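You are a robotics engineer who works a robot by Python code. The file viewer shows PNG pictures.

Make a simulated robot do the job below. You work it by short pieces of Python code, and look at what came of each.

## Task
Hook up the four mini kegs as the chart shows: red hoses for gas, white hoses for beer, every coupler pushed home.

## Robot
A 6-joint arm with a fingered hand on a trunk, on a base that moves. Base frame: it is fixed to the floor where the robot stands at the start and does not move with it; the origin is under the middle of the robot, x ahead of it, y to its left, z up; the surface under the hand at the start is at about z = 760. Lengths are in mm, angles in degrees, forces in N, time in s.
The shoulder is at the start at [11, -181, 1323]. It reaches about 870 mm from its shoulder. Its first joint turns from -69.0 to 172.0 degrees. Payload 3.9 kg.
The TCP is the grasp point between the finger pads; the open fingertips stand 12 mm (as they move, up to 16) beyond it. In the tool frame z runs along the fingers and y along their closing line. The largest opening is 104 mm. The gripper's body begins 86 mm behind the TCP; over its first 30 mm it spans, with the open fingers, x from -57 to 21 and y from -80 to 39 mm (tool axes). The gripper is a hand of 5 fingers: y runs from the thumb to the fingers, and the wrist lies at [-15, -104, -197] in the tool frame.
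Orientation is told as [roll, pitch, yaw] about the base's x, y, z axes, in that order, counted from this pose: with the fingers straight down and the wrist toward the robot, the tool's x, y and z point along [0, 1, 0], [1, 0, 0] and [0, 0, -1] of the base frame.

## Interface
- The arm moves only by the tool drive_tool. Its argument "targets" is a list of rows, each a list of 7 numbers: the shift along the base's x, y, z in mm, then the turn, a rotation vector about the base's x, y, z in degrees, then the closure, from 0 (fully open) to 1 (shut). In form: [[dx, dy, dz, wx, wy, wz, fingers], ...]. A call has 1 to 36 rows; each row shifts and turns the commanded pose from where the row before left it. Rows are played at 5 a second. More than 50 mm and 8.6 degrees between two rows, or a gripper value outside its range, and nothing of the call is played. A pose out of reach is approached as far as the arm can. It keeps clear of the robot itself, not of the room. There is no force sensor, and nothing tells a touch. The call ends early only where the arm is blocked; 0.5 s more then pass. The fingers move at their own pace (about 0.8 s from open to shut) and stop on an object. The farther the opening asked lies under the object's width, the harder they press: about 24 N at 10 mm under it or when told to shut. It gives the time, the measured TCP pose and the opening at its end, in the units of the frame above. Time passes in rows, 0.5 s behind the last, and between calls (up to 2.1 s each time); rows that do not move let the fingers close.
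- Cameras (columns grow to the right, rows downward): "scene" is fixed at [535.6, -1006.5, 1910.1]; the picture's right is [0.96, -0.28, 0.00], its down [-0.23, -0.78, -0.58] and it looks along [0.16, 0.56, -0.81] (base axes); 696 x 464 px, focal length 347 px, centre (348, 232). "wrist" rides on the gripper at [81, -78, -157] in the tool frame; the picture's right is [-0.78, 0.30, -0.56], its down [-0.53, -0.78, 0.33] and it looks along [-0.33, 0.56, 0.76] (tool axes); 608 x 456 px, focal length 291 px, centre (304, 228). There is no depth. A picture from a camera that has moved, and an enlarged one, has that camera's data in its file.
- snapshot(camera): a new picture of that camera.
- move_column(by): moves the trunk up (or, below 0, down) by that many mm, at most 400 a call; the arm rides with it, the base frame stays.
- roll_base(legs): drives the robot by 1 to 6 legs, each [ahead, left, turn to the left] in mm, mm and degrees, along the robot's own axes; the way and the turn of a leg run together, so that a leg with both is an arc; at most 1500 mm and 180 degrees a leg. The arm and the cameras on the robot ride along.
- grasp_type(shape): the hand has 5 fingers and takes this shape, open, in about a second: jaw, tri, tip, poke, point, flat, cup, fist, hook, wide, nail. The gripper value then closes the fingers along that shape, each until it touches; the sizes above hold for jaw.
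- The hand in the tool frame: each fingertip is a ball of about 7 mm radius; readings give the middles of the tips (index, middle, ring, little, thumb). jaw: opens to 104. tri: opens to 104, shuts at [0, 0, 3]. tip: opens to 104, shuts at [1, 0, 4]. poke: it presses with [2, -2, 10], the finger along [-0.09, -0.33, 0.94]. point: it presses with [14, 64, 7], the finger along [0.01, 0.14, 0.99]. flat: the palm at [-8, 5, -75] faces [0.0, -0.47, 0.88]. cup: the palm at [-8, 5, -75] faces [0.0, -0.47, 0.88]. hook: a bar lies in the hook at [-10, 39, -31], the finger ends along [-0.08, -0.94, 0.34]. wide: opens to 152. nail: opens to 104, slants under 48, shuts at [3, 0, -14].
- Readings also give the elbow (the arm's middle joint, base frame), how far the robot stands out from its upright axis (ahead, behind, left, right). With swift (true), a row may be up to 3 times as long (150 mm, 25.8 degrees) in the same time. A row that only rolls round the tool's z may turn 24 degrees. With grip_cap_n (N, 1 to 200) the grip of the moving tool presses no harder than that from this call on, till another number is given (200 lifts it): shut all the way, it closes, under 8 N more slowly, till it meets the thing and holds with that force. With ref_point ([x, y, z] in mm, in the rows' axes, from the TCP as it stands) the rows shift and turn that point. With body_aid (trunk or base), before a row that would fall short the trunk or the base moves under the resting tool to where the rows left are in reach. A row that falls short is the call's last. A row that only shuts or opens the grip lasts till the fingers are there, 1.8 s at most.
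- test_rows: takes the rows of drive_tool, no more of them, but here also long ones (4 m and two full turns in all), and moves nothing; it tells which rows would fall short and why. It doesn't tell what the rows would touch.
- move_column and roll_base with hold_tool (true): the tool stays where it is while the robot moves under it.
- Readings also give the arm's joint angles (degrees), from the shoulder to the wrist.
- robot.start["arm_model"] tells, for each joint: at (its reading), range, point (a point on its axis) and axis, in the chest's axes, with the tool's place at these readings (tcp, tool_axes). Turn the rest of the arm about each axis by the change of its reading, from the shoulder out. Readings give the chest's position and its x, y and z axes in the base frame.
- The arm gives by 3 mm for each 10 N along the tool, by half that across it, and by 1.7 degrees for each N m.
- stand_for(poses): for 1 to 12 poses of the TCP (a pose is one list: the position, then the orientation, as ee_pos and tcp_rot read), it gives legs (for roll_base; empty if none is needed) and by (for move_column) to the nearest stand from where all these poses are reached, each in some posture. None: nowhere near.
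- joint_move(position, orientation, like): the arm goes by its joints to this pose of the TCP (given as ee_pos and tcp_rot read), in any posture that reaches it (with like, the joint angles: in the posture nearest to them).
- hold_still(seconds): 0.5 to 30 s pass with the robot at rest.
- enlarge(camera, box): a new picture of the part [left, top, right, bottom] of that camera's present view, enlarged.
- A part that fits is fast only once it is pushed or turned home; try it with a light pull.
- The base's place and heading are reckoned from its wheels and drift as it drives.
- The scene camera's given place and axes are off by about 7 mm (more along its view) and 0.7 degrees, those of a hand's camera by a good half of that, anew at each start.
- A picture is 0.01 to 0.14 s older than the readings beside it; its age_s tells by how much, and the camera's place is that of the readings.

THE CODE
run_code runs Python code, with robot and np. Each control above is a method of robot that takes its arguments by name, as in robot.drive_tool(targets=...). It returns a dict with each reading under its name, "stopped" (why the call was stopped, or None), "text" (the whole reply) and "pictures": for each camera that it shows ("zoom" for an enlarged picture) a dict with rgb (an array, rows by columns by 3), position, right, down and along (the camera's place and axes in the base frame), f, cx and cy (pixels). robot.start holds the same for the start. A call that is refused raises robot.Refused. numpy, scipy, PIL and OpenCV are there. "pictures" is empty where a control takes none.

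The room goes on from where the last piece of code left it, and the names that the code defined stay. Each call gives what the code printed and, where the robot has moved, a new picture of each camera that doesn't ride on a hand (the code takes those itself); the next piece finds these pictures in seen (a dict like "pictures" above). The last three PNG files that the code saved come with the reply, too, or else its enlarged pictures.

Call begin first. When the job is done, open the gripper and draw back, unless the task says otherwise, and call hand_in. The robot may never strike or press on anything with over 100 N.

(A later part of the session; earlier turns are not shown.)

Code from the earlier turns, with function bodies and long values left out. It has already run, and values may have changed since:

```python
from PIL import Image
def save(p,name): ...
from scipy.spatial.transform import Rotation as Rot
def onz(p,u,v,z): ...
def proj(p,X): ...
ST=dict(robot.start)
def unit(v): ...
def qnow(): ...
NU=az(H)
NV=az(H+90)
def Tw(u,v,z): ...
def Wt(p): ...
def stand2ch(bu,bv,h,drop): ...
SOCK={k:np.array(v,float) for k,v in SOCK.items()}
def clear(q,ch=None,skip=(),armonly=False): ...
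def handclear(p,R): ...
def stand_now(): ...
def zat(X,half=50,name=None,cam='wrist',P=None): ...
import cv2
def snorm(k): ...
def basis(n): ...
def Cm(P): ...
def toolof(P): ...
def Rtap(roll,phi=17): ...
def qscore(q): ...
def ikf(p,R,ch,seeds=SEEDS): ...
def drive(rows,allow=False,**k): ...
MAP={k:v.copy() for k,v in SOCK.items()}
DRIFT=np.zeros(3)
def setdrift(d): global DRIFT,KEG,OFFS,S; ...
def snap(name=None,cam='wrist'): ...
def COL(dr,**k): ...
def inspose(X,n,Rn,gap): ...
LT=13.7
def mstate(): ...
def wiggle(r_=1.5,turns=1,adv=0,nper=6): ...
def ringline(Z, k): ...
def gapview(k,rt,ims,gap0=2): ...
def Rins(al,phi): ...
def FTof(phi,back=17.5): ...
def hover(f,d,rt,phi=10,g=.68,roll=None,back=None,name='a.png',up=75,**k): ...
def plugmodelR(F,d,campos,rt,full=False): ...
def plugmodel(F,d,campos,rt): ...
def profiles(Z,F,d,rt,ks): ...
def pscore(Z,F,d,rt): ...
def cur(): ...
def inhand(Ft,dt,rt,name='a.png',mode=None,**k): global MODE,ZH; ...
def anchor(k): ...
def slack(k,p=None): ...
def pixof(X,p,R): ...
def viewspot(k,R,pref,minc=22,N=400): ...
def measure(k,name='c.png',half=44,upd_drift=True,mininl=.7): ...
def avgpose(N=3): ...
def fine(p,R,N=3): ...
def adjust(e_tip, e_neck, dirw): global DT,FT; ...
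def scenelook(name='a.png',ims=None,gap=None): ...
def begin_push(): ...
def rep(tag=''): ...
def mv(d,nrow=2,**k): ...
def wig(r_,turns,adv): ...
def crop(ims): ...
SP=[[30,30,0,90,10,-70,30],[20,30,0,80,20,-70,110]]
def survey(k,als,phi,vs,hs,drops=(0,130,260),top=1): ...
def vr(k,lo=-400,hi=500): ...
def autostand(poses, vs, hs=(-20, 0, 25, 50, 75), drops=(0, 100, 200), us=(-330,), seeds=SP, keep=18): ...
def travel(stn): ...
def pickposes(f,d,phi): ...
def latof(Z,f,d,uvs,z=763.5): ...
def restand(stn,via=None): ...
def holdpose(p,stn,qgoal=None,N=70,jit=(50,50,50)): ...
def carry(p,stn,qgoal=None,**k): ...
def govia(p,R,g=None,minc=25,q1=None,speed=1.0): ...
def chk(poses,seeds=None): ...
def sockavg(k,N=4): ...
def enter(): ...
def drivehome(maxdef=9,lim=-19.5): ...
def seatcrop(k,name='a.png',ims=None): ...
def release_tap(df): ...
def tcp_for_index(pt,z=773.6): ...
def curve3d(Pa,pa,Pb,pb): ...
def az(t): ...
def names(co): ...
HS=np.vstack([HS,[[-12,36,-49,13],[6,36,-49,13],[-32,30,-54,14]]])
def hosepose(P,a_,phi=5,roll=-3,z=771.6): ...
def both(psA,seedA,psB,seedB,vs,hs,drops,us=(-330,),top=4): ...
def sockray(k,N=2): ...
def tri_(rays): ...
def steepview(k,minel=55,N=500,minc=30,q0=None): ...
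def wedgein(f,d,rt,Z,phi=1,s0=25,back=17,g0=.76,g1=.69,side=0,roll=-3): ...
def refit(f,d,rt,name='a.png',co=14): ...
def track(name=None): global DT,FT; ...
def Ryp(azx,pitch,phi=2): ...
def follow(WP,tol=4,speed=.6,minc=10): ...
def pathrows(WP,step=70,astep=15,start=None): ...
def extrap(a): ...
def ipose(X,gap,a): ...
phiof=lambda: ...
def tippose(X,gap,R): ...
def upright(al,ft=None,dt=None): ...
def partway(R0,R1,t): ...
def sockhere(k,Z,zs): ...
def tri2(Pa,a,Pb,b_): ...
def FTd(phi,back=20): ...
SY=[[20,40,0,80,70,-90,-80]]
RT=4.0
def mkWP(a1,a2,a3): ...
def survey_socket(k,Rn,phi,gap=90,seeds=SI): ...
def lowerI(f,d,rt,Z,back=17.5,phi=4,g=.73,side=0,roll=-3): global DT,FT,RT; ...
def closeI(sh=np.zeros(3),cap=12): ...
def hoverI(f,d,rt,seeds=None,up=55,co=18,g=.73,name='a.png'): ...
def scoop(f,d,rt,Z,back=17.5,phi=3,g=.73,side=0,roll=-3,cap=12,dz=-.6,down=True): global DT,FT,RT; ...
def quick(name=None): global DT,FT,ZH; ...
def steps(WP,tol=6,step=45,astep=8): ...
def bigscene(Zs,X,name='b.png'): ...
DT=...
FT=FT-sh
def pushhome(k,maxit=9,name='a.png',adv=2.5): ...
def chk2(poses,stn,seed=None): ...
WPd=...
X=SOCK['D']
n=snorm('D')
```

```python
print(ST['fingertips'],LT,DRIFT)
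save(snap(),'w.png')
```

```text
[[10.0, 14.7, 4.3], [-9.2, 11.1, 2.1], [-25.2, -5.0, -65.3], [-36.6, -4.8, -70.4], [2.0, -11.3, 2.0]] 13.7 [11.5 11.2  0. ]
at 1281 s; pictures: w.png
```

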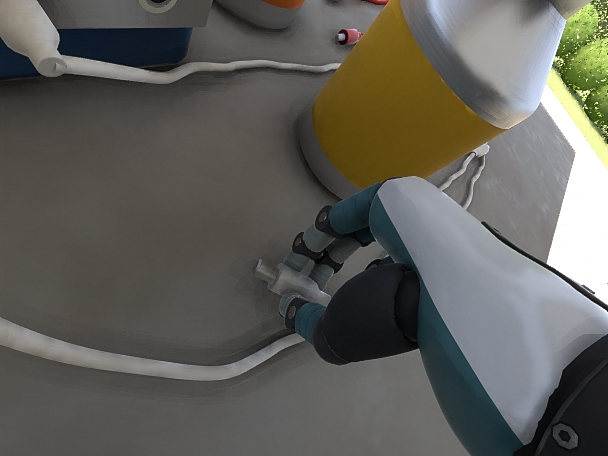

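```python
n=snorm('D');XS=SOCK['D']
Rn=Rtap(25,4)
p1,R1=inspose(XS,n,Rn,125);p2,R2=inspose(XS,n,Rn,80)
p1=p1+[0,0,-20]
chk([(p1,R1),(p2,R2)])
ok=steps([(p1,R1),(p2,R2)],tol=6,step=30,astep=7)
save(snap(),'w.png')
X,o=measure('D','c.png')
```

```text
(array([ -0.,  41.,   0.,  87.,  31., -94., 136.]), 19, (87, 'kegs', 15), [(40, 'kegl', 5), (73, 'table', 9)])
   (array([ 10.,  41.,   0.,  77.,  29., -95., 129.]), 18, (103, 'kegl', 17), [(26, 'kegl', 5), (75, 'plC', 8)])
t1283.0 quick F [16.2 -0.2  5.4] phi 2.6 yaw -6.7 pinch [0.  1.7 4.7] score 0.6 gap 11.2
t1283.9 quick F [16.2 -0.4  5. ] phi 0.8 yaw -7.0 pinch [0.  1.6 4.8] score 0.57 gap 11.2
socket D [707.6 266.  793.2] vs map [  3.4  -9.8 -48.1] z-based [-6.2 -9.7  0. ] inl 0.27 elev 11
Traceback (most recent call last):
  File "code299", line 8, in <module>
    X,o=measure('D','c.png')
        ~~~~~~~^^^^^^^^^^^^^
  File "code109", line 10, in measure
    if o['inl']<mininl: raise Halt('poor ring fit')
                        ^^^^^^^^^^^^^^^^^^^^^^^^^^^
Halt: poor ring fit
at 1284 s; pictures: scene, t.png, w.png, c.png
```

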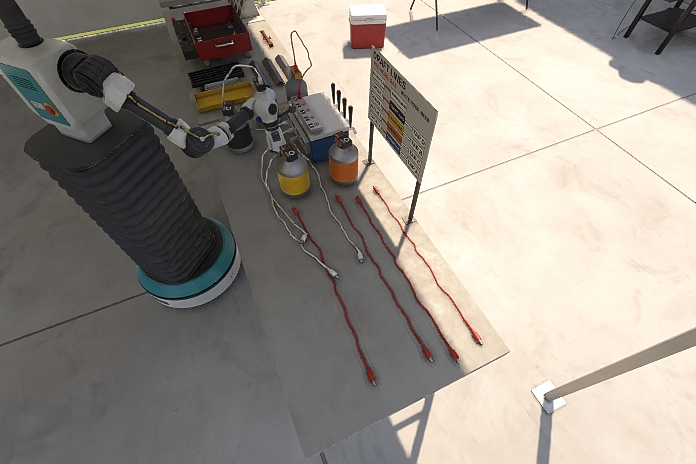

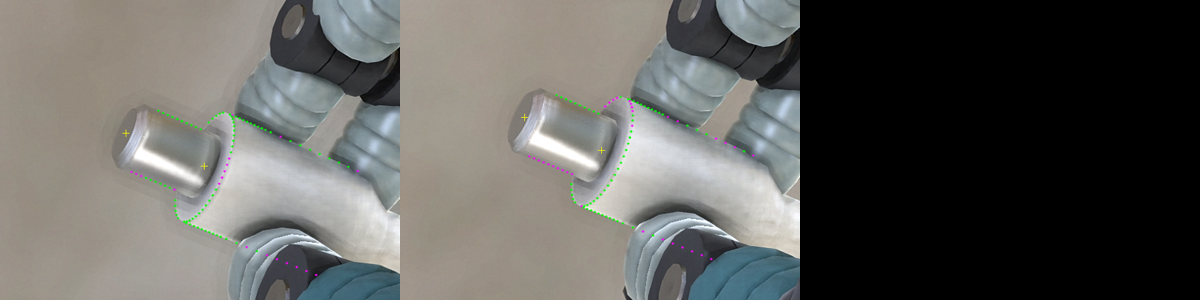

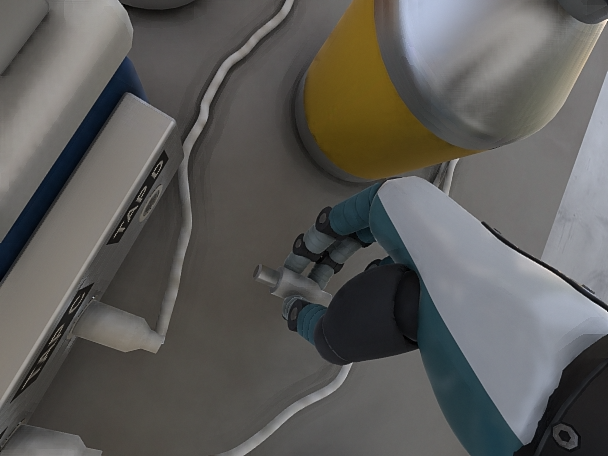

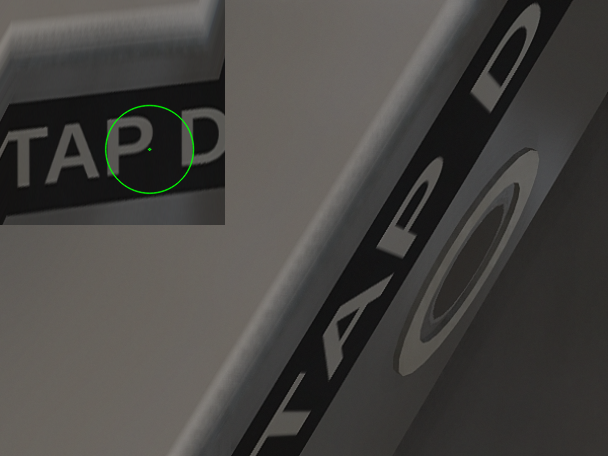

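```python
Z=zat(SOCK['D'],50);X0=onz(Z,468,262,MAP['D'][2]);d_=X0-MAP['D'];print(d_,Wt(X0));d_[2]=0;setdrift(d_)
X,o=measure('D','c.png',mininl=.5,upd_drift=False)
print(Wt(X),Wt(SOCK['D']))
```

```text
[-1.1  7.   0. ] [422.3 170.7 841.3]
socket D [691.9 271.6 837.6] vs map [ 0.3  0.1 -3.7] z-based [-0.3 -0.   0. ] inl 0.28 elev 9
Traceback (most recent call last):
  File "code300", line 2, in <module>
    X,o=measure('D','c.png',mininl=.5,upd_drift=False)
        ~~~~~~~^^^^^^^^^^^^^^^^^^^^^^^^^^^^^^^^^^^^^^^
  File "code109", line 10, in measure
    if o['inl']<mininl: raise Halt('poor ring fit')
                        ^^^^^^^^^^^^^^^^^^^^^^^^^^^
Halt: poor ring fit
at 1284 s; pictures: c.png
```

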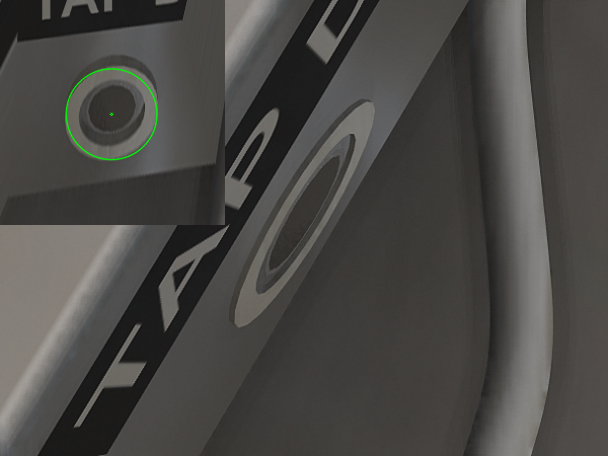

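```python
p,R=cur()
cands=[]
for a in (15,22,28):
  for roll in (0,-10):
    Rv=Rot.from_rotvec(-NV*np.radians(a)).as_matrix()@Rot.from_rotvec(NU*np.radians(roll)).as_matrix()@R
    for du in (0,15):
        pv=p+NU*du+[0,0,-5]
        cam=pv+Rv@[81,-78,-157];el=np.degrees(np.arcsin(unit(cam-SOCK['D'])@n))
        dd=Rv.T@unit(SOCK['D']-cam);print(a,roll,du,'elev',round(el),'off-axis',round(np.degrees(np.arccos(dd@unit([-.33,.56,.76])))),'x',(Rv[:,0]).round(2),end=' ');chk([(pv,Rv)])
```

```text
15 0 0 elev 22 off-axis 25 x [0.9 0.1 0.3]    (array([ -3.,  41.,   0.,  88.,  20., -82., 141.]), 27, (85, 'kegs', 15), [(29, 'kegl', 5), (70, 'plC', 8)])
15 0 15 elev 18 off-axis 22 x [0.9 0.1 0.3]    (array([  0.,  40.,   0.,  84.,  20., -81., 138.]), 30, (88, 'kegs', 15), [(28, 'kegl', 5), (59, 'plC', 8)])
15 -10 0 elev 22 off-axis 26 x [0.9 0.1 0.3]    (array([  4.,  34.,   0.,  83.,   6., -90., 138.]), 23, (48, 'kegs', 15), [(39, 'kegl', 15), (65, 'plC', 8)])
15 -10 15 elev 18 off-axis 22 x [0.9 0.1 0.3]    (array([  7.,  33.,   0.,  79.,   5., -88., 136.]), 25, (53, 'kegs', 15), [(39, 'kegl', 5), (53, 'plC', 8)])
22 0 0 elev 28 off-axis 24 x [0.9 0.1 0.4]    (array([ -7.,  40.,   0.,  91.,  13., -76., 146.]), 22, (84, 'kegs', 15), [(30, 'kegl', 5), (74, 'plC', 8)])
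22 0 15 elev 24 off-axis 21 x [0.9 0.1 0.4]    (array([ -4.,  39.,   0.,  87.,  13., -75., 144.]), 24, (82, 'kegs', 15), [(28, 'kegl', 5), (62, 'plC', 8)])
22 -10 0 elev 27 off-axis 25 x [0.9 0.1 0.4]    (array([ -1.,  33.,   0.,  86.,  -0., -85., 143.]), 25, (44, 'kegs', 15), [(39, 'kegl', 15), (68, 'plC', 8)])
22 -10 15 elev 24 off-axis 22 x [0.9 0.1 0.4]    (array([  2.,  33.,   0.,  82.,   0., -83., 141.]), 27, (45, 'kegs', 15), [(39, 'kegl', 15), (56, 'plC', 8)])
28 0 0 elev 32 off-axis 23 x [0.8 0.1 0.5]    (array([-10.,  38.,   0.,  92.,   6., -71., 150.]), 18, (88, 'kegs', 15), [(32, 'kegl', 5), (77, 'plC', 8)])
28 0 15 elev 29 off-axis 20 x [0.8 0.1 0.5]    (array([ -7.,  38.,   0.,  89.,   7., -70., 148.]), 20, (84, 'kegs', 15), [(29, 'kegl', 5), (65, 'plC', 8)])
28 -10 0 elev 32 off-axis 24 x [0.8 0.1 0.5]    (array([ -3.,  31.,   0.,  87.,  -6., -80., 147.]), 21, (48, 'kegs', 15), [(40, 'kegl', 15), (71, 'plC', 8)])
28 -10 15 elev 29 off-axis 21 x [0.8 0.1 0.5]    (array([ -1.,  31.,   0.,  84.,  -6., -79., 146.]), 22, (46, 'kegs', 15), [(39, 'kegl', 15), (58, 'plC', 8)])
at 1284 s; pictures: none, as the robot has not moved
```

```python
Rv=Rot.from_rotvec(-NV*np.radians(22)).as_matrix()@Rot.from_rotvec(NU*np.radians(-4)).as_matrix()@R
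drive(pathrows([(p+[0,0,-5],Rv)],step=30,astep=7));quick('b.png')
X,o=measure('D','c.png',mininl=.5);XS=X.copy();print(Wt(X))
FT,DT=inhand(FT,DT,RT,'a.png',tilts=(-4,0,4),deps=(-2,0,2),co=3)
```

```text
t1285.2 quick F [16.6  0.   5.5] phi 3.2 yaw -5.3 pinch [0.  1.6 4.5] score 0.55 gap 11.2
socket D [687.  286.5 869.9] vs map [-4.6 15.  28.6] z-based [12.6 18.1  0. ] inl 0.37 elev 31
Traceback (most recent call last):
  File "code302", line 3, in <module>
    X,o=measure('D','c.png',mininl=.5);XS=X.copy();print(Wt(X))
        ~~~~~~~^^^^^^^^^^^^^^^^^^^^^^^
  File "code109", line 10, in measure
    if o['inl']<mininl: raise Halt('poor ring fit')
                        ^^^^^^^^^^^^^^^^^^^^^^^^^^^
Halt: poor ring fit
at 1285 s; pictures: scene, b.png, c.png
```

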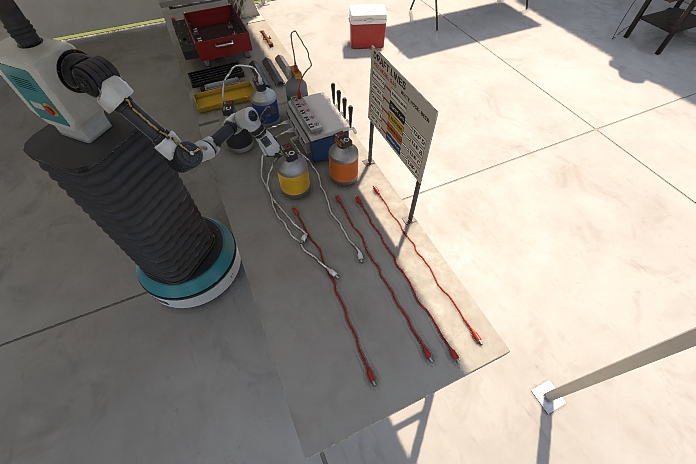

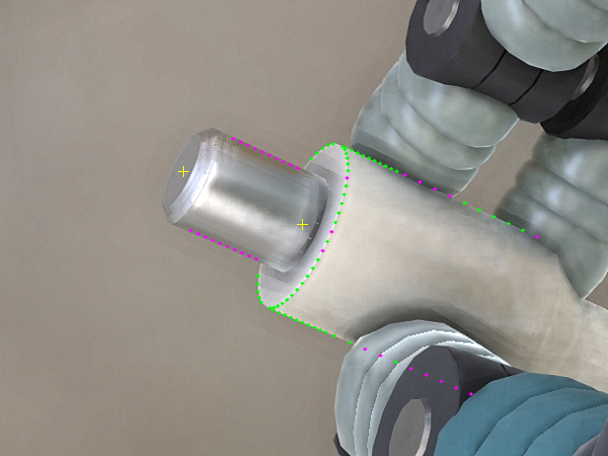

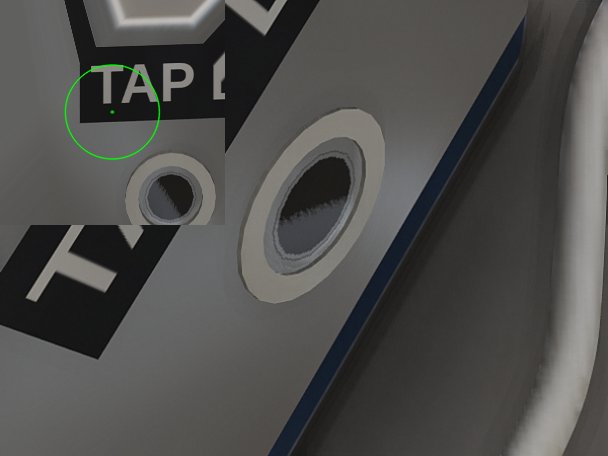

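```python
X,o=measure('D','c.png',half=20,mininl=.5);XS=X.copy();print(Wt(X))
FT,DT=inhand(FT,DT,RT,'a.png',tilts=(-4,0,4),deps=(-2,0,2),co=3)
```

```text
socket D [692.4 272.6 842.4] vs map [0.8 1.1 1.1] z-based [1.5 1.1 0. ] inl 0.79 elev 28
[423.3 171.7 842.4]
inhand F [16.6  0.   5.5] phi 3.2 yaw -5.4 score 0.56 axis@pinch [0.1 1.6 4.6] back 16.6 tips y -0.0 gap 11.2 | alt [(0.56, -0.0, 0.1), (0.56, 0.0, 0.0), (0.56, -0.0, 0.1)]
at 1285 s; pictures: c.png, a.png
```

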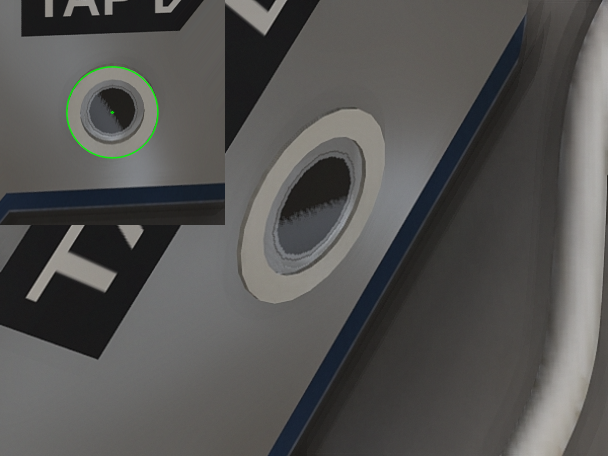

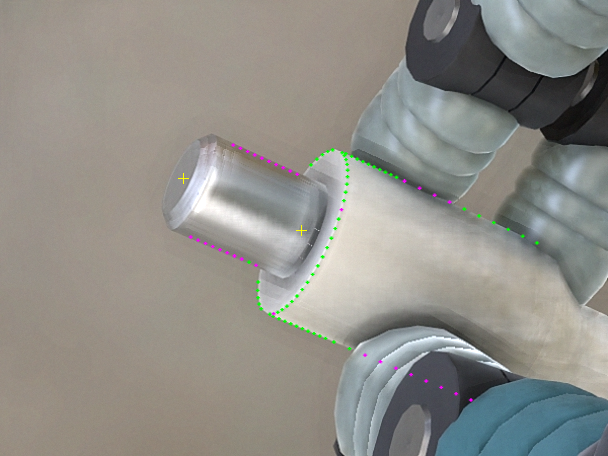

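```python
print(np.array(HS))
XS=X.copy();XS[2]=841.9
for roll in (15,25,35):
  for gap in (3,-6,-13.7):
    pp,Rp=inspose(XS,n,Rtap(roll,3),gap);print(roll,gap,end='');chk([(pp,Rp)])
```

```text
[[ -15. -104. -197.   48.]
 [ -15.  -71. -153.   42.]
 [ -15.  -45. -118.   36.]
 [   0.  -15.  -95.   26.]
 [ -35.  -10.  -95.   26.]
 [   0.   20.  -75.   22.]
 [ -38.   15.  -72.   22.]
 [   4.  -42.  -70.   22.]
 [   2.  -35.  -35.   13.]
 [   2.   30.  -35.   12.]
 [ -20.    5.  -42.   15.]
 [ -42.    5.  -48.   14.]
 [  85.  -86. -168.   22.]
 [  50.  -88. -175.   14.]
 [ -12.   36.  -49.   13.]
 [   6.   36.  -49.   13.]
 [ -32.   30.  -54.   14.]]
15 3   (array([ 41.,  31.,   0.,  33.,   3., -87., 117.]), 8, (96, 'man', 16), [(18, 'box', 8), (38, 'plC', 8)])
15 -6   (array([ 48.,  31.,   0.,  21.,  -0., -81., 115.]), -4, (88, 'man', 15), [(9, 'box', 8), (34, 'man', 7)])
15 -13.7   None
25 3   (array([ 35.,  36.,   0.,  41.,  18., -87., 115.]), 16, (103, 'man', 16), [(19, 'box', 8), (38, 'kegl', 6)])
25 -6   (array([ 41.,  35.,   0.,  32.,  15., -84., 113.]), 7, (97, 'man', 16), [(11, 'box', 8), (34, 'man', 7)])
25 -13.7   None
35 3   (array([ 32.,  40.,   0.,  43.,  32., -85., 113.]), 18, (75, 'kegl', 17), [(20, 'box', 8), (27, 'kegl', 6)])
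35 -6   (array([ 38.,  39.,   0.,  35.,  29., -82., 109.]), 10, (77, 'kegl', 17), [(12, 'box', 8), (30, 'kegl', 6)])
35 -13.7   None
at 1285 s; pictures: none, as the robot has not moved
```

```python
sn=stand_now()
for dr in (40,80):
    print(dr)
    ps=[cur(),inspose(XS,n,Rtap(25,3),60),inspose(XS,n,Rtap(25,3),3),inspose(XS,n,Rtap(25,3),-14)]
    R20=Rtap(25,20);ps.append((XS-R20@FTof(20,21),R20))
    chk2(ps,(sn[0],sn[1],sn[2],dr))
```

```text
40
   [322. 173. 841.] (array([ -6.,  43.,   0.,  98.,  13., -85., 148.]), 20, (71, 'kegs', 15), [(34, 'kegl', 5)])
   [333. 171. 847.] (array([  13.,   45.,    0.,   79.,   34., -102.,  131.]), 11, (101, 'kegl', 17), [(25, 'kegl', 5)])
   [390. 171. 847.] (array([ 32.,  39.,   0.,  54.,  22., -96., 118.]), 17, (104, 'man', 16), [(19, 'box', 8)])
   [407. 171. 847.] (array([ 39.,  38.,   0.,  43.,  18., -92., 114.]), 18, (93, 'man', 16), [(5, 'box', 8)])
   [401. 170. 845.] (array([ 16.,  41.,   0.,  73.,  20., -85., 134.]), 28, (97, 'kegl', 17), [(20, 'box', 9)])
80
   [322. 173. 841.] (array([ -9.,  51.,   0., 105.,  20., -89., 153.]), 15, (76, 'kegs', 15), [(34, 'kegl', 5)])
   [333. 171. 847.] (array([  12.,   50.,    0.,   86.,   41., -106.,  136.]), 7, (102, 'kegl', 17), [(25, 'kegl', 5)])
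   [390. 171. 847.] (array([  31.,   43.,    0.,   63.,   26., -103.,  120.]), 10, (105, 'man', 16), [(19, 'box', 8)])
   [407. 171. 847.] (array([  37.,   41.,    0.,   54.,   22., -100.,  116.]), 13, (93, 'man', 16), [(5, 'box', 8)])
   [401. 170. 845.] (array([ 15.,  46.,   0.,  80.,  25., -90., 136.]), 23, (98, 'kegl', 17), [(20, 'box', 9)])
at 1285 s; pictures: none, as the robot has not moved
```

```python
COL(40,hold_tool=True)
X,o=measure('D','c.png',half=20,mininl=.5);print(Wt(X));XS=X.copy();XS[2]=(X[2]+841.3)/2
Rn=Rtap(25,3)
drive(pathrows([inspose(XS,n,Rn,55),inspose(XS,n,Rn,20)],step=25,astep=6));quick('b.png')
fine(*inspose(XS,n,Rn,4),N=2)
def tapview(name='a.png',half=45):
    Z=zat(XS+n*8,half);im=np.asarray(Z['rgb']).astype(np.float32);im=np.clip(im*min(2.5,240/np.percentile(im,97)),0,255).astype(np.uint8).copy()
    p,R=toolof(Z)
    for P_,c in ((XS,(0,255,0)),(p+R@(FT+DT*LT),(255,255,0))):
        u,v=proj(Z,P_);cv2.drawMarker(im,(int(round(u)),int(round(v))),c,cv2.MARKER_CROSS,14,1)
    Image.fromarray(im).save(name);return Z
quick('b.png');Z=tapview()
```

```text
stand (-334, 299, 44.1, 40.0) None
socket D [691.7 271.2 841.5] vs map [-0.7 -1.4  0.2] z-based [-0.6 -1.4  0. ] inl 0.83 elev 28
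[422.4 170.4 841.5]
t1289.6 quick F [15.7 -0.   5.7] phi 4.7 yaw -5.4 pinch [0.  1.5 4.4] score 0.5 gap 12.2
  fine [15.1 -0.9  1.5] [ 0.1 -1.6 -0.6]
t1293.9 quick F [16.5 -0.9  5.2] phi 3.4 yaw -8.1 pinch [0.  1.5 4.3] score 0.49 gap 11.1
at 1294 s; pictures: scene, c.png, b.png, a.png
```

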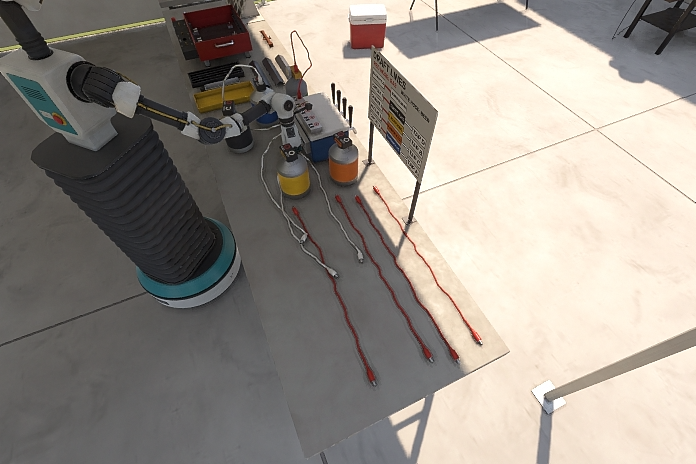

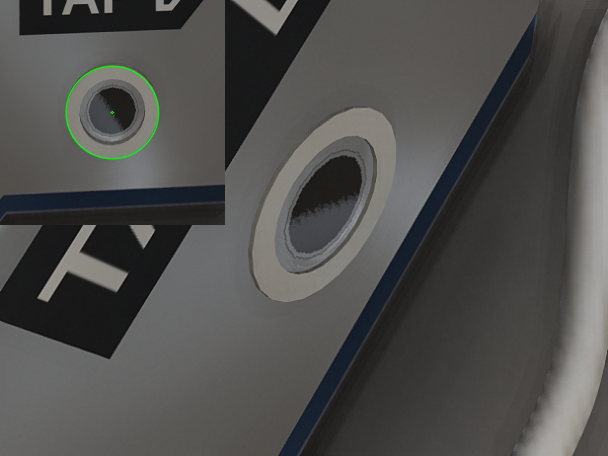

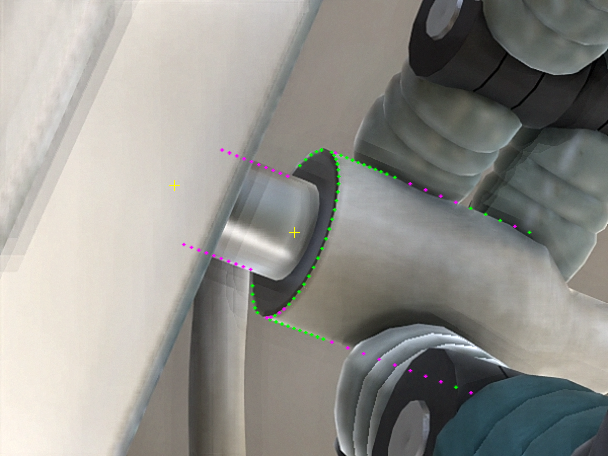

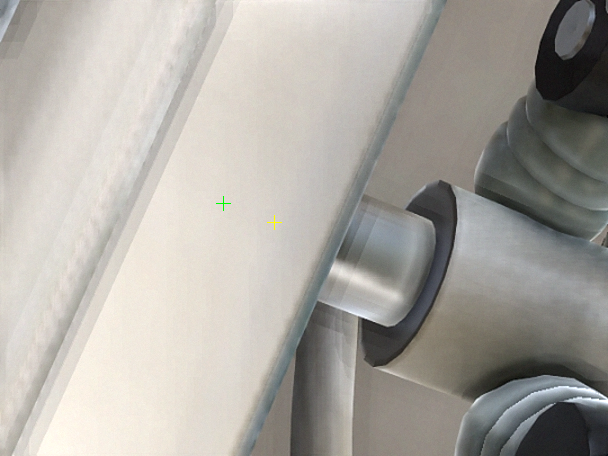

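```python
FT=np.array([16.3,-.5,5.4]);DT=unit([1,np.tan(np.radians(-7)),np.tan(np.radians(3.5))])
fine(*inspose(XS,n,Rn,3),N=2)
begin_push();g_,df,sd=rep('start')
mv(-n*(g_+1));rep();mv(-n*4);g_,df,sd=rep()
if df>3.2: wig(1.5,1,0);g_,df,sd=rep('wiggled')
Z=tapview()
```

```text
fine [ 1.1  1.6 -1.3] [-0.2  1.7 -0.8]
  start tip 2.9 deficit 0.2 side [-0.   0.1  0.2] lat [-0.2  1.1  0.1] gap 11.5 idx [ 7.5 13.   3.9] th [  1.6 -11.8   1.8]
   tip 0.1 deficit 1.3 side [ 0.1 -1.  -0.6] lat [ 0.  -0.  -0.7] gap 11.7 idx [ 8.5 14.9  3.7] th [  1.6 -11.8   1.8]
   tip -1.2 deficit 3.9 side [ 0.3 -2.2 -0.8] lat [ 0.2 -1.3 -1.1] gap 11.6 idx [ 6.  13.9  3.9] th [ -1.3 -10.5   2. ]
  wiggled tip -0.7 deficit 4.5 side [ 0.2 -1.3 -0.2] lat [ 0.1 -0.4 -0.5] gap 11.6 idx [ 6.  13.9  3.9] th [  0.2 -10.7   2.2]
at 1302 s; pictures: scene, a.png
```

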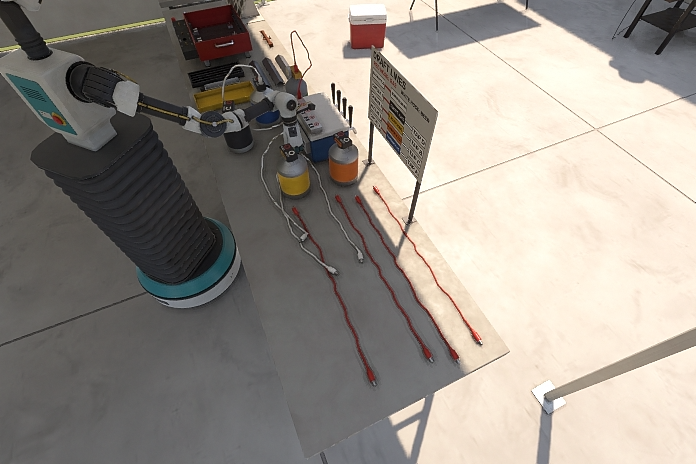

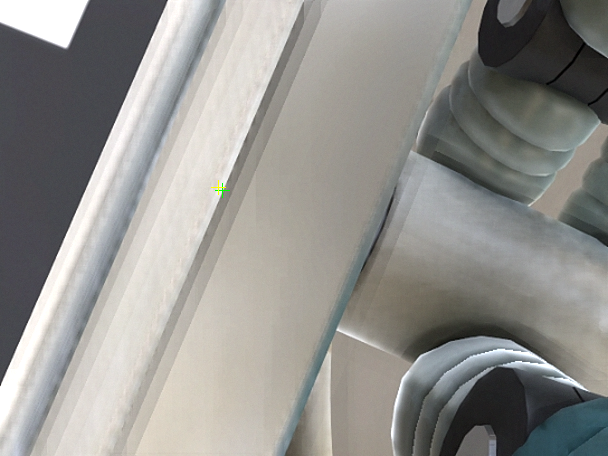

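```python
mv(n*7);rep()
Zs=zat(XS,25,'s.png',cam='scene')
Z=tapview('a.png',60)
```

```text
tip 2.6 deficit 0.8 side [-0.1  0.4  0.7] lat [-0.2  1.4  0.6] gap 11.8 idx [ 8.6 13.4  3.8] th [  0.2 -11.8   1.8]
at 1303 s; pictures: scene, s.png, a.png
```

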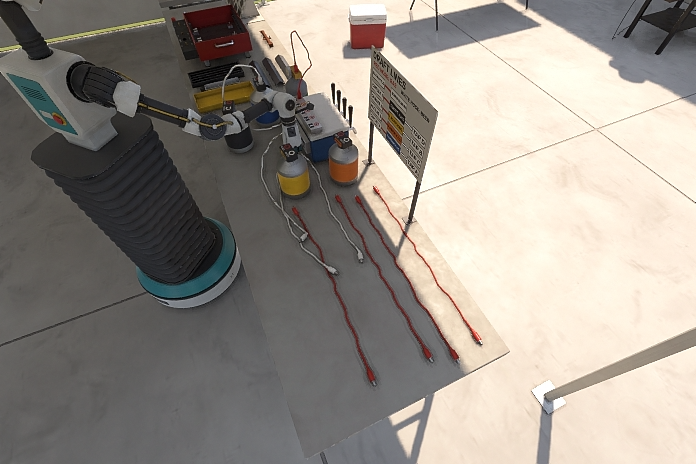

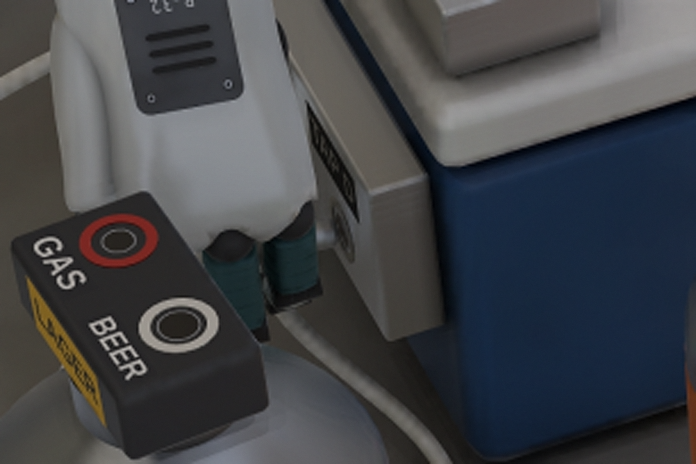

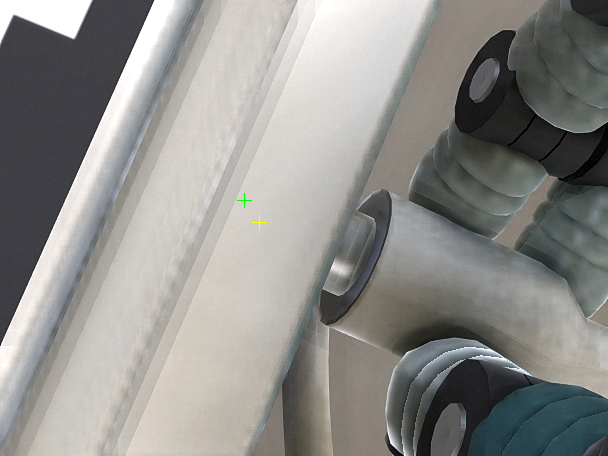

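```python
def scenering(X,nn,name='b.png',off=(0,0),rr=(12,8.5,5.5),sc=9,w=72,tip=True):
    Zs=zat(X,58,cam='scene');u,v=proj(Zs,X)
    im=cv2.getRectSubPix(np.asarray(Zs['rgb']).astype(np.float32),(w,w),(float(u),float(v)));im=cv2.resize(im,None,fx=sc,fy=sc,interpolation=cv2.INTER_CUBIC)
    im=np.clip(im*min(2.5,240/np.percentile(im,98)),0,255).astype(np.uint8);im2=im.copy()
    e1,e2=basis(nn);T=lambda P_:tuple(int(round(a)) for a in ((np.array(proj(Zs,P_))-[u,v]+(w-1)/2+.5)*sc-.5+off))
    for r_ in rr:
        for t in np.arange(0,6.28,.13): cv2.circle(im2,T(X+r_*(np.cos(t)*e1+np.sin(t)*e2)),1,(0,255,0),-1)
    if tip:
        p,R=cur();c=p+R@(FT+DT*LT);d=R@DT;e1,e2=basis(d)
        for s_ in (1,6):
            for t in np.arange(0,6.28,.2): cv2.circle(im2,T(c-d*s_+RT*(np.cos(t)*e1+np.sin(t)*e2)),1,(255,255,0),-1)
    Image.fromarray(np.hstack([im,im2])).save(name)
    print('px per mm: u',np.subtract(T(X+NU*10),T(X))/10,'v',np.subtract(T(X+NV*10),T(X))/10,'z',np.subtract(T(X+[0,0,10]),T(X))/10)
    return Zs
Zs=scenering(XS,n)
```

```text
px per mm: u [10.8 -3.3] v [-4.  -7.1] z [-1.3 -9.1]
at 1303 s; pictures: b.png
```

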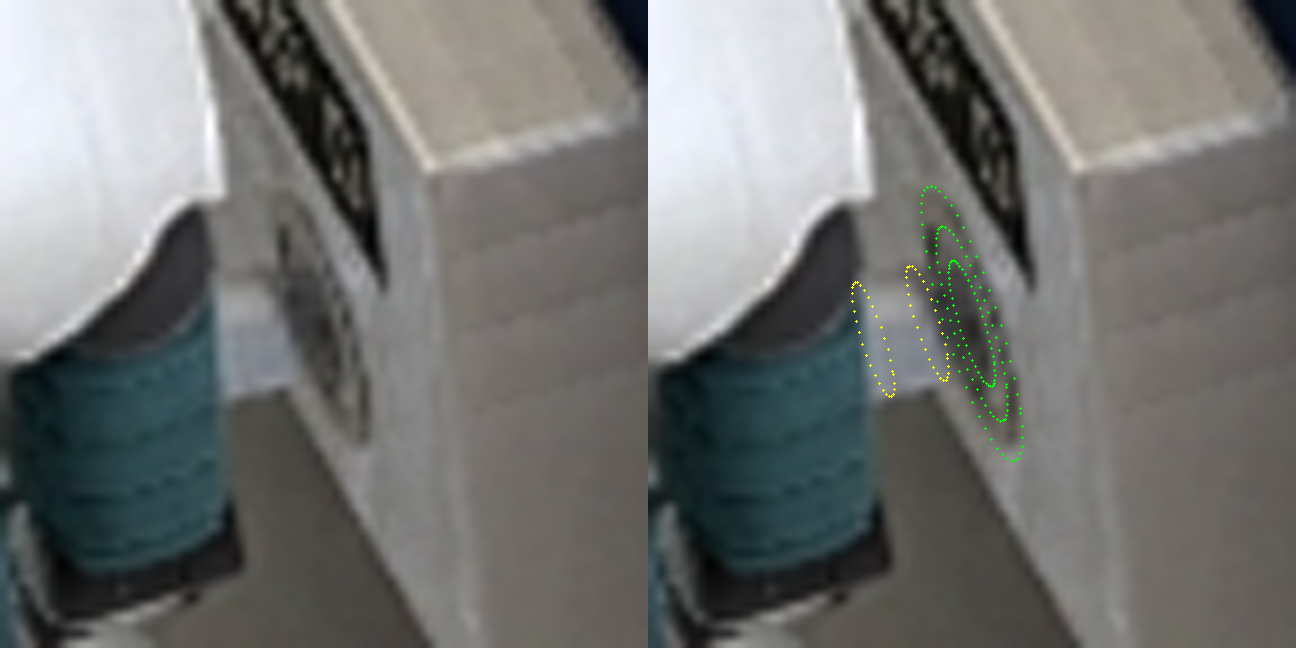

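```python
XS=XS+[0,0,1.3]
mv(-NV*.9+[0,0,.9]);rep()
for i in range(3):
    mv(-n*2.2);g_,df,sd=rep()
    if df>2.2: break
Zs=scenering(XS,n)
```

```text
tip 1.1 deficit -0.7 side [-0.   0.2 -0.5] lat [-0.   0.3 -1. ] gap 11.7 idx [ 8.6 13.4  3.8] th [  0.2 -11.8   1.8]
   tip 0.2 deficit 0.5 side [-0.   0.1 -0.8] lat [-0.   0.2 -1.3] gap 11.7 idx [ 8.6 13.4  3.8] th [  0.2 -11.8   1.8]
   tip -1.2 deficit 1.4 side [ 0.2 -1.1  0.3] lat [ 0.1 -0.9 -0.2] gap 11.8 idx [ 8.6 13.4  3.8] th [  0.2 -11.8   1.8]
   tip -2.7 deficit 2.1 side [-0.1  0.4 -0.3] lat [-0.1  0.4 -0.8] gap 12.0 idx [ 8.6 13.4  3.8] th [ -0.8 -12.1   2.6]
px per mm: u [10.9 -3.3] v [-4.1 -7.1] z [-1.3 -9.2]
at 1307 s; pictures: scene, b.png
```

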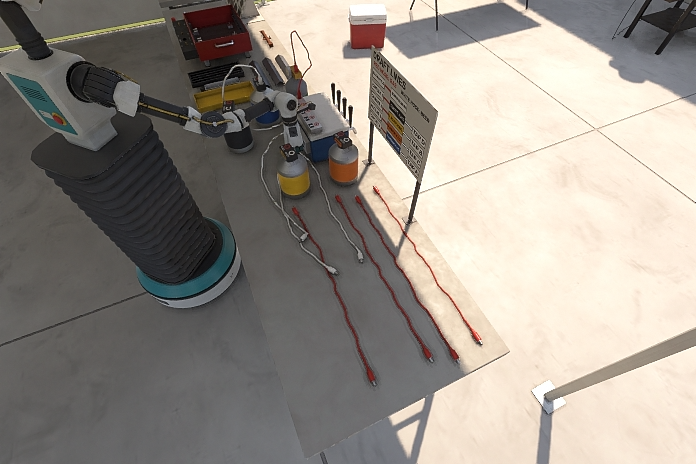

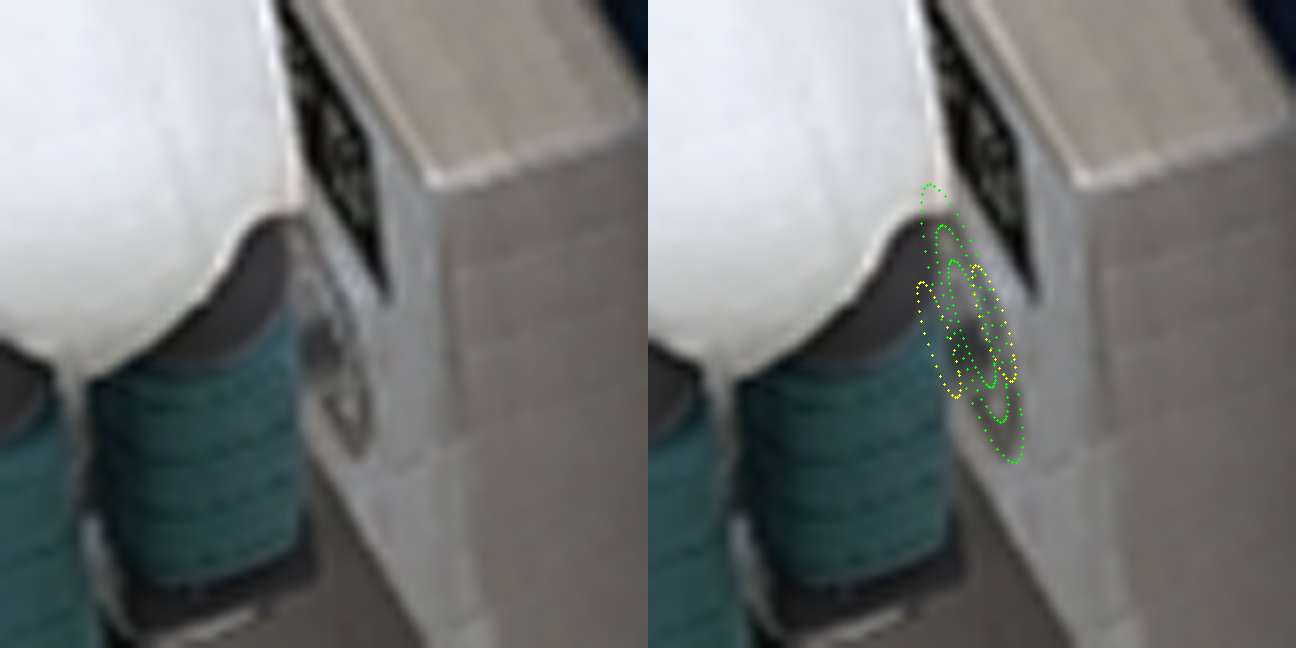

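```python
for i in range(3):
    wig(1.2,1,2.0);g_,df,sd=rep()
    if df>4.5: break
Zs=scenering(XS,n,tip=False);Z=tapview('a.png',60)
```

```text
tip -6.3 deficit 0.5 side [ 0.  -0.3 -0.5] lat [ 0.  -0.3 -1. ] gap 11.7 idx [ 7.1 12.7  3.3] th [ -0.8 -12.1   2.6]
   tip -7.3 deficit 1.5 side [ 0.1 -0.4 -0.1] lat [ 0.  -0.3 -0.6] gap 12.5 idx [ 7.  13.3  4. ] th [ -0.8 -12.1   2.6]
   tip -8.7 deficit 2.0 side [ 0.2 -1.4 -1.4] lat [ 0.2 -1.3 -2. ] gap 12.5 idx [ 7.  13.2  3.1] th [ -2.3 -11.9   1.7]
px per mm: u [10.9 -3.3] v [-4.1 -7.1] z [-1.3 -9.2]
at 1312 s; pictures: scene, b.png, a.png
```

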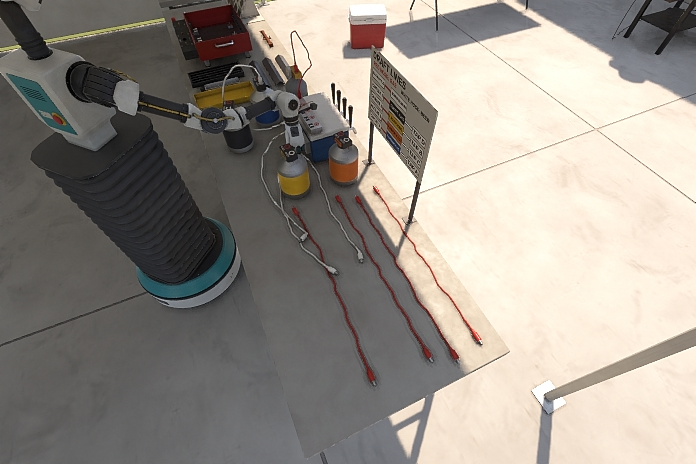

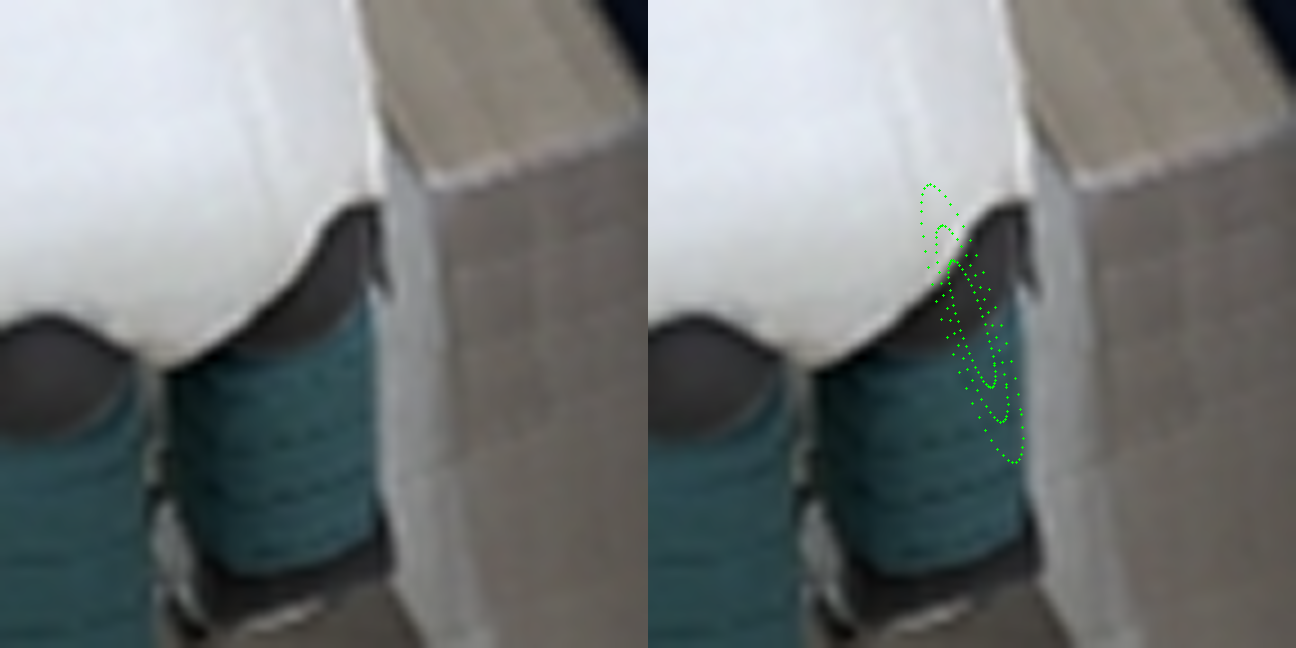

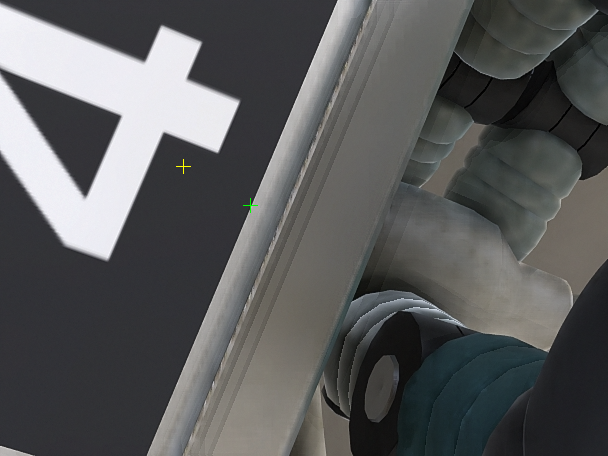

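```python
wig(1.2,1,1.5);g_,df,sd=rep()
p,R=cur();pc=R@np.array([-1,1.5,4.3])
rv=R[:,1]*18
GR=1.0
drive([[0,0,0,0,0,0,1.]]*2,grip_cap_n=9)
drive([[0,0,0,*map(float,rv/6),1.]]*6,ref_point=[float(a) for a in pc])
DT=Rot.from_euler('y',-18,degrees=True).as_matrix()@DT;FT=np.array([-1,1.5,4.3])+Rot.from_euler('y',-18,degrees=True).as_matrix()@(FT-[-1,1.5,4.3])
print(ST['finger_gap'],ST['fingertips']);Z=tapview('a.png',60);Zs=scenering(XS,n,tip=False)
```

```text
tip -9.2 deficit 3.1 side [ 0.1 -1.  -1.3] lat [ 0.1 -1.  -1.9] gap 12.6 idx [ 7.  13.2  3.1] th [ -0.4 -12.1   2.7]
13.4 [[9.5, 13.2, 4.6], [-8.8, 12.1, 2.8], [-25.2, -5.0, -65.3], [-36.6, -4.8, -70.4], [-0.3, -12.6, 2.8]]
px per mm: u [10.9 -3.3] v [-4.1 -7.1] z [-1.3 -9.2]
at 1316 s; pictures: scene, a.png, b.png
```

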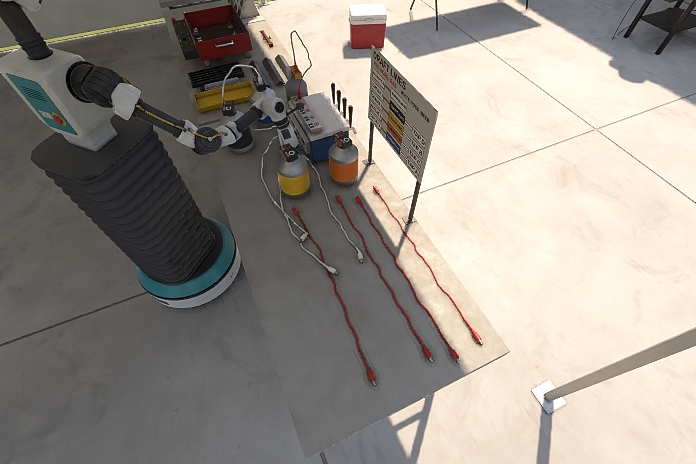

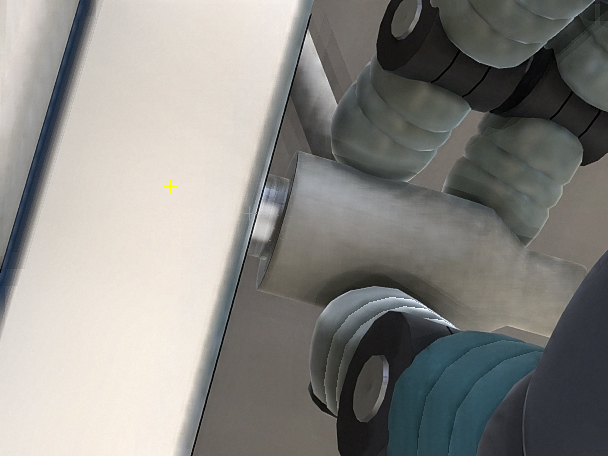

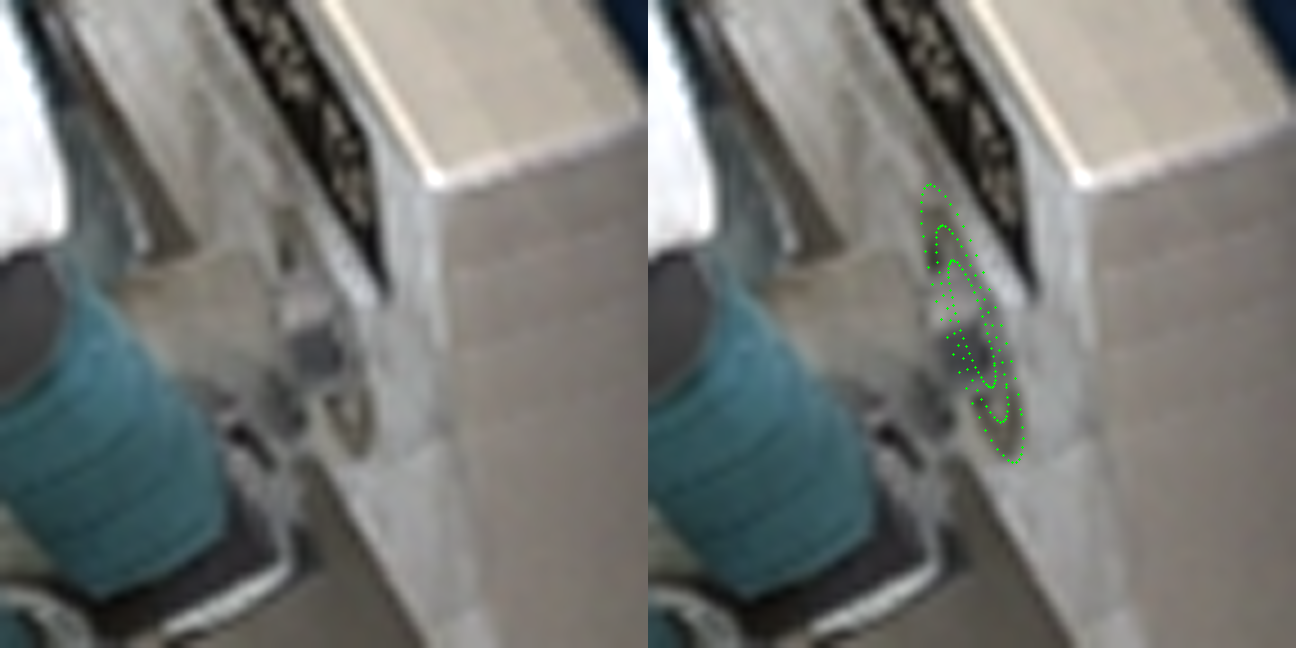

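```python
drive([[0,0,0,0,0,0,1.]]*2,grip_cap_n=30)
begin_push();rep('start');ims=[]
last=None
for i in range(7):
    wig(1.3,1,2.5 if last is None or last<6 else 1.2);g_,df,sd=rep();seatcrop('D',ims=ims);last=df
    if df>8.5 or g_<-17: break
Image.fromarray(np.hstack(ims[-3:])).save('a.png');Zs=scenering(XS,n,tip=False)
```

```text
start tip -10.7 deficit -0.1 side [ 0.  -0.2  0.1] lat [ 0.  -0.1 -0.7] gap 11.5 idx [ 8.7 12.5  2.9] th [ -0.2 -11.    2.5]
   tip -11.8 deficit 1.3 side [ 0.2 -1.3  0.9] lat [ 0.2 -1.3 -0.1] gap 11.1 idx [ 8.7 12.5  2.9] th [ -1.9 -11.2   2.3]
   tip -13.1 deficit 2.5 side [ 0.3 -2.3  0.3] lat [ 0.3 -2.2 -0.7] gap 10.9 idx [ 6.8 11.1  2.8] th [ -2.9 -11.6   2.4]
   tip -16.5 deficit 1.6 side [ 0.2 -1.3  1.2] lat [ 0.2 -1.3  0.4] gap 9.8 idx [ 9.1 11.   3.7] th [  0.2 -11.1   1.7]
   tip -17.1 deficit 3.5 side [ 0.3 -2.1  1.3] lat [ 0.3 -1.9  0.5] gap 10.3 idx [ 9.1 11.   3.7] th [  0.2 -11.1   1.7]
px per mm: u [10.9 -3.3] v [-4.1 -7.1] z [-1.3 -9.2]
at 1325 s; pictures: scene, a.png, b.png
```

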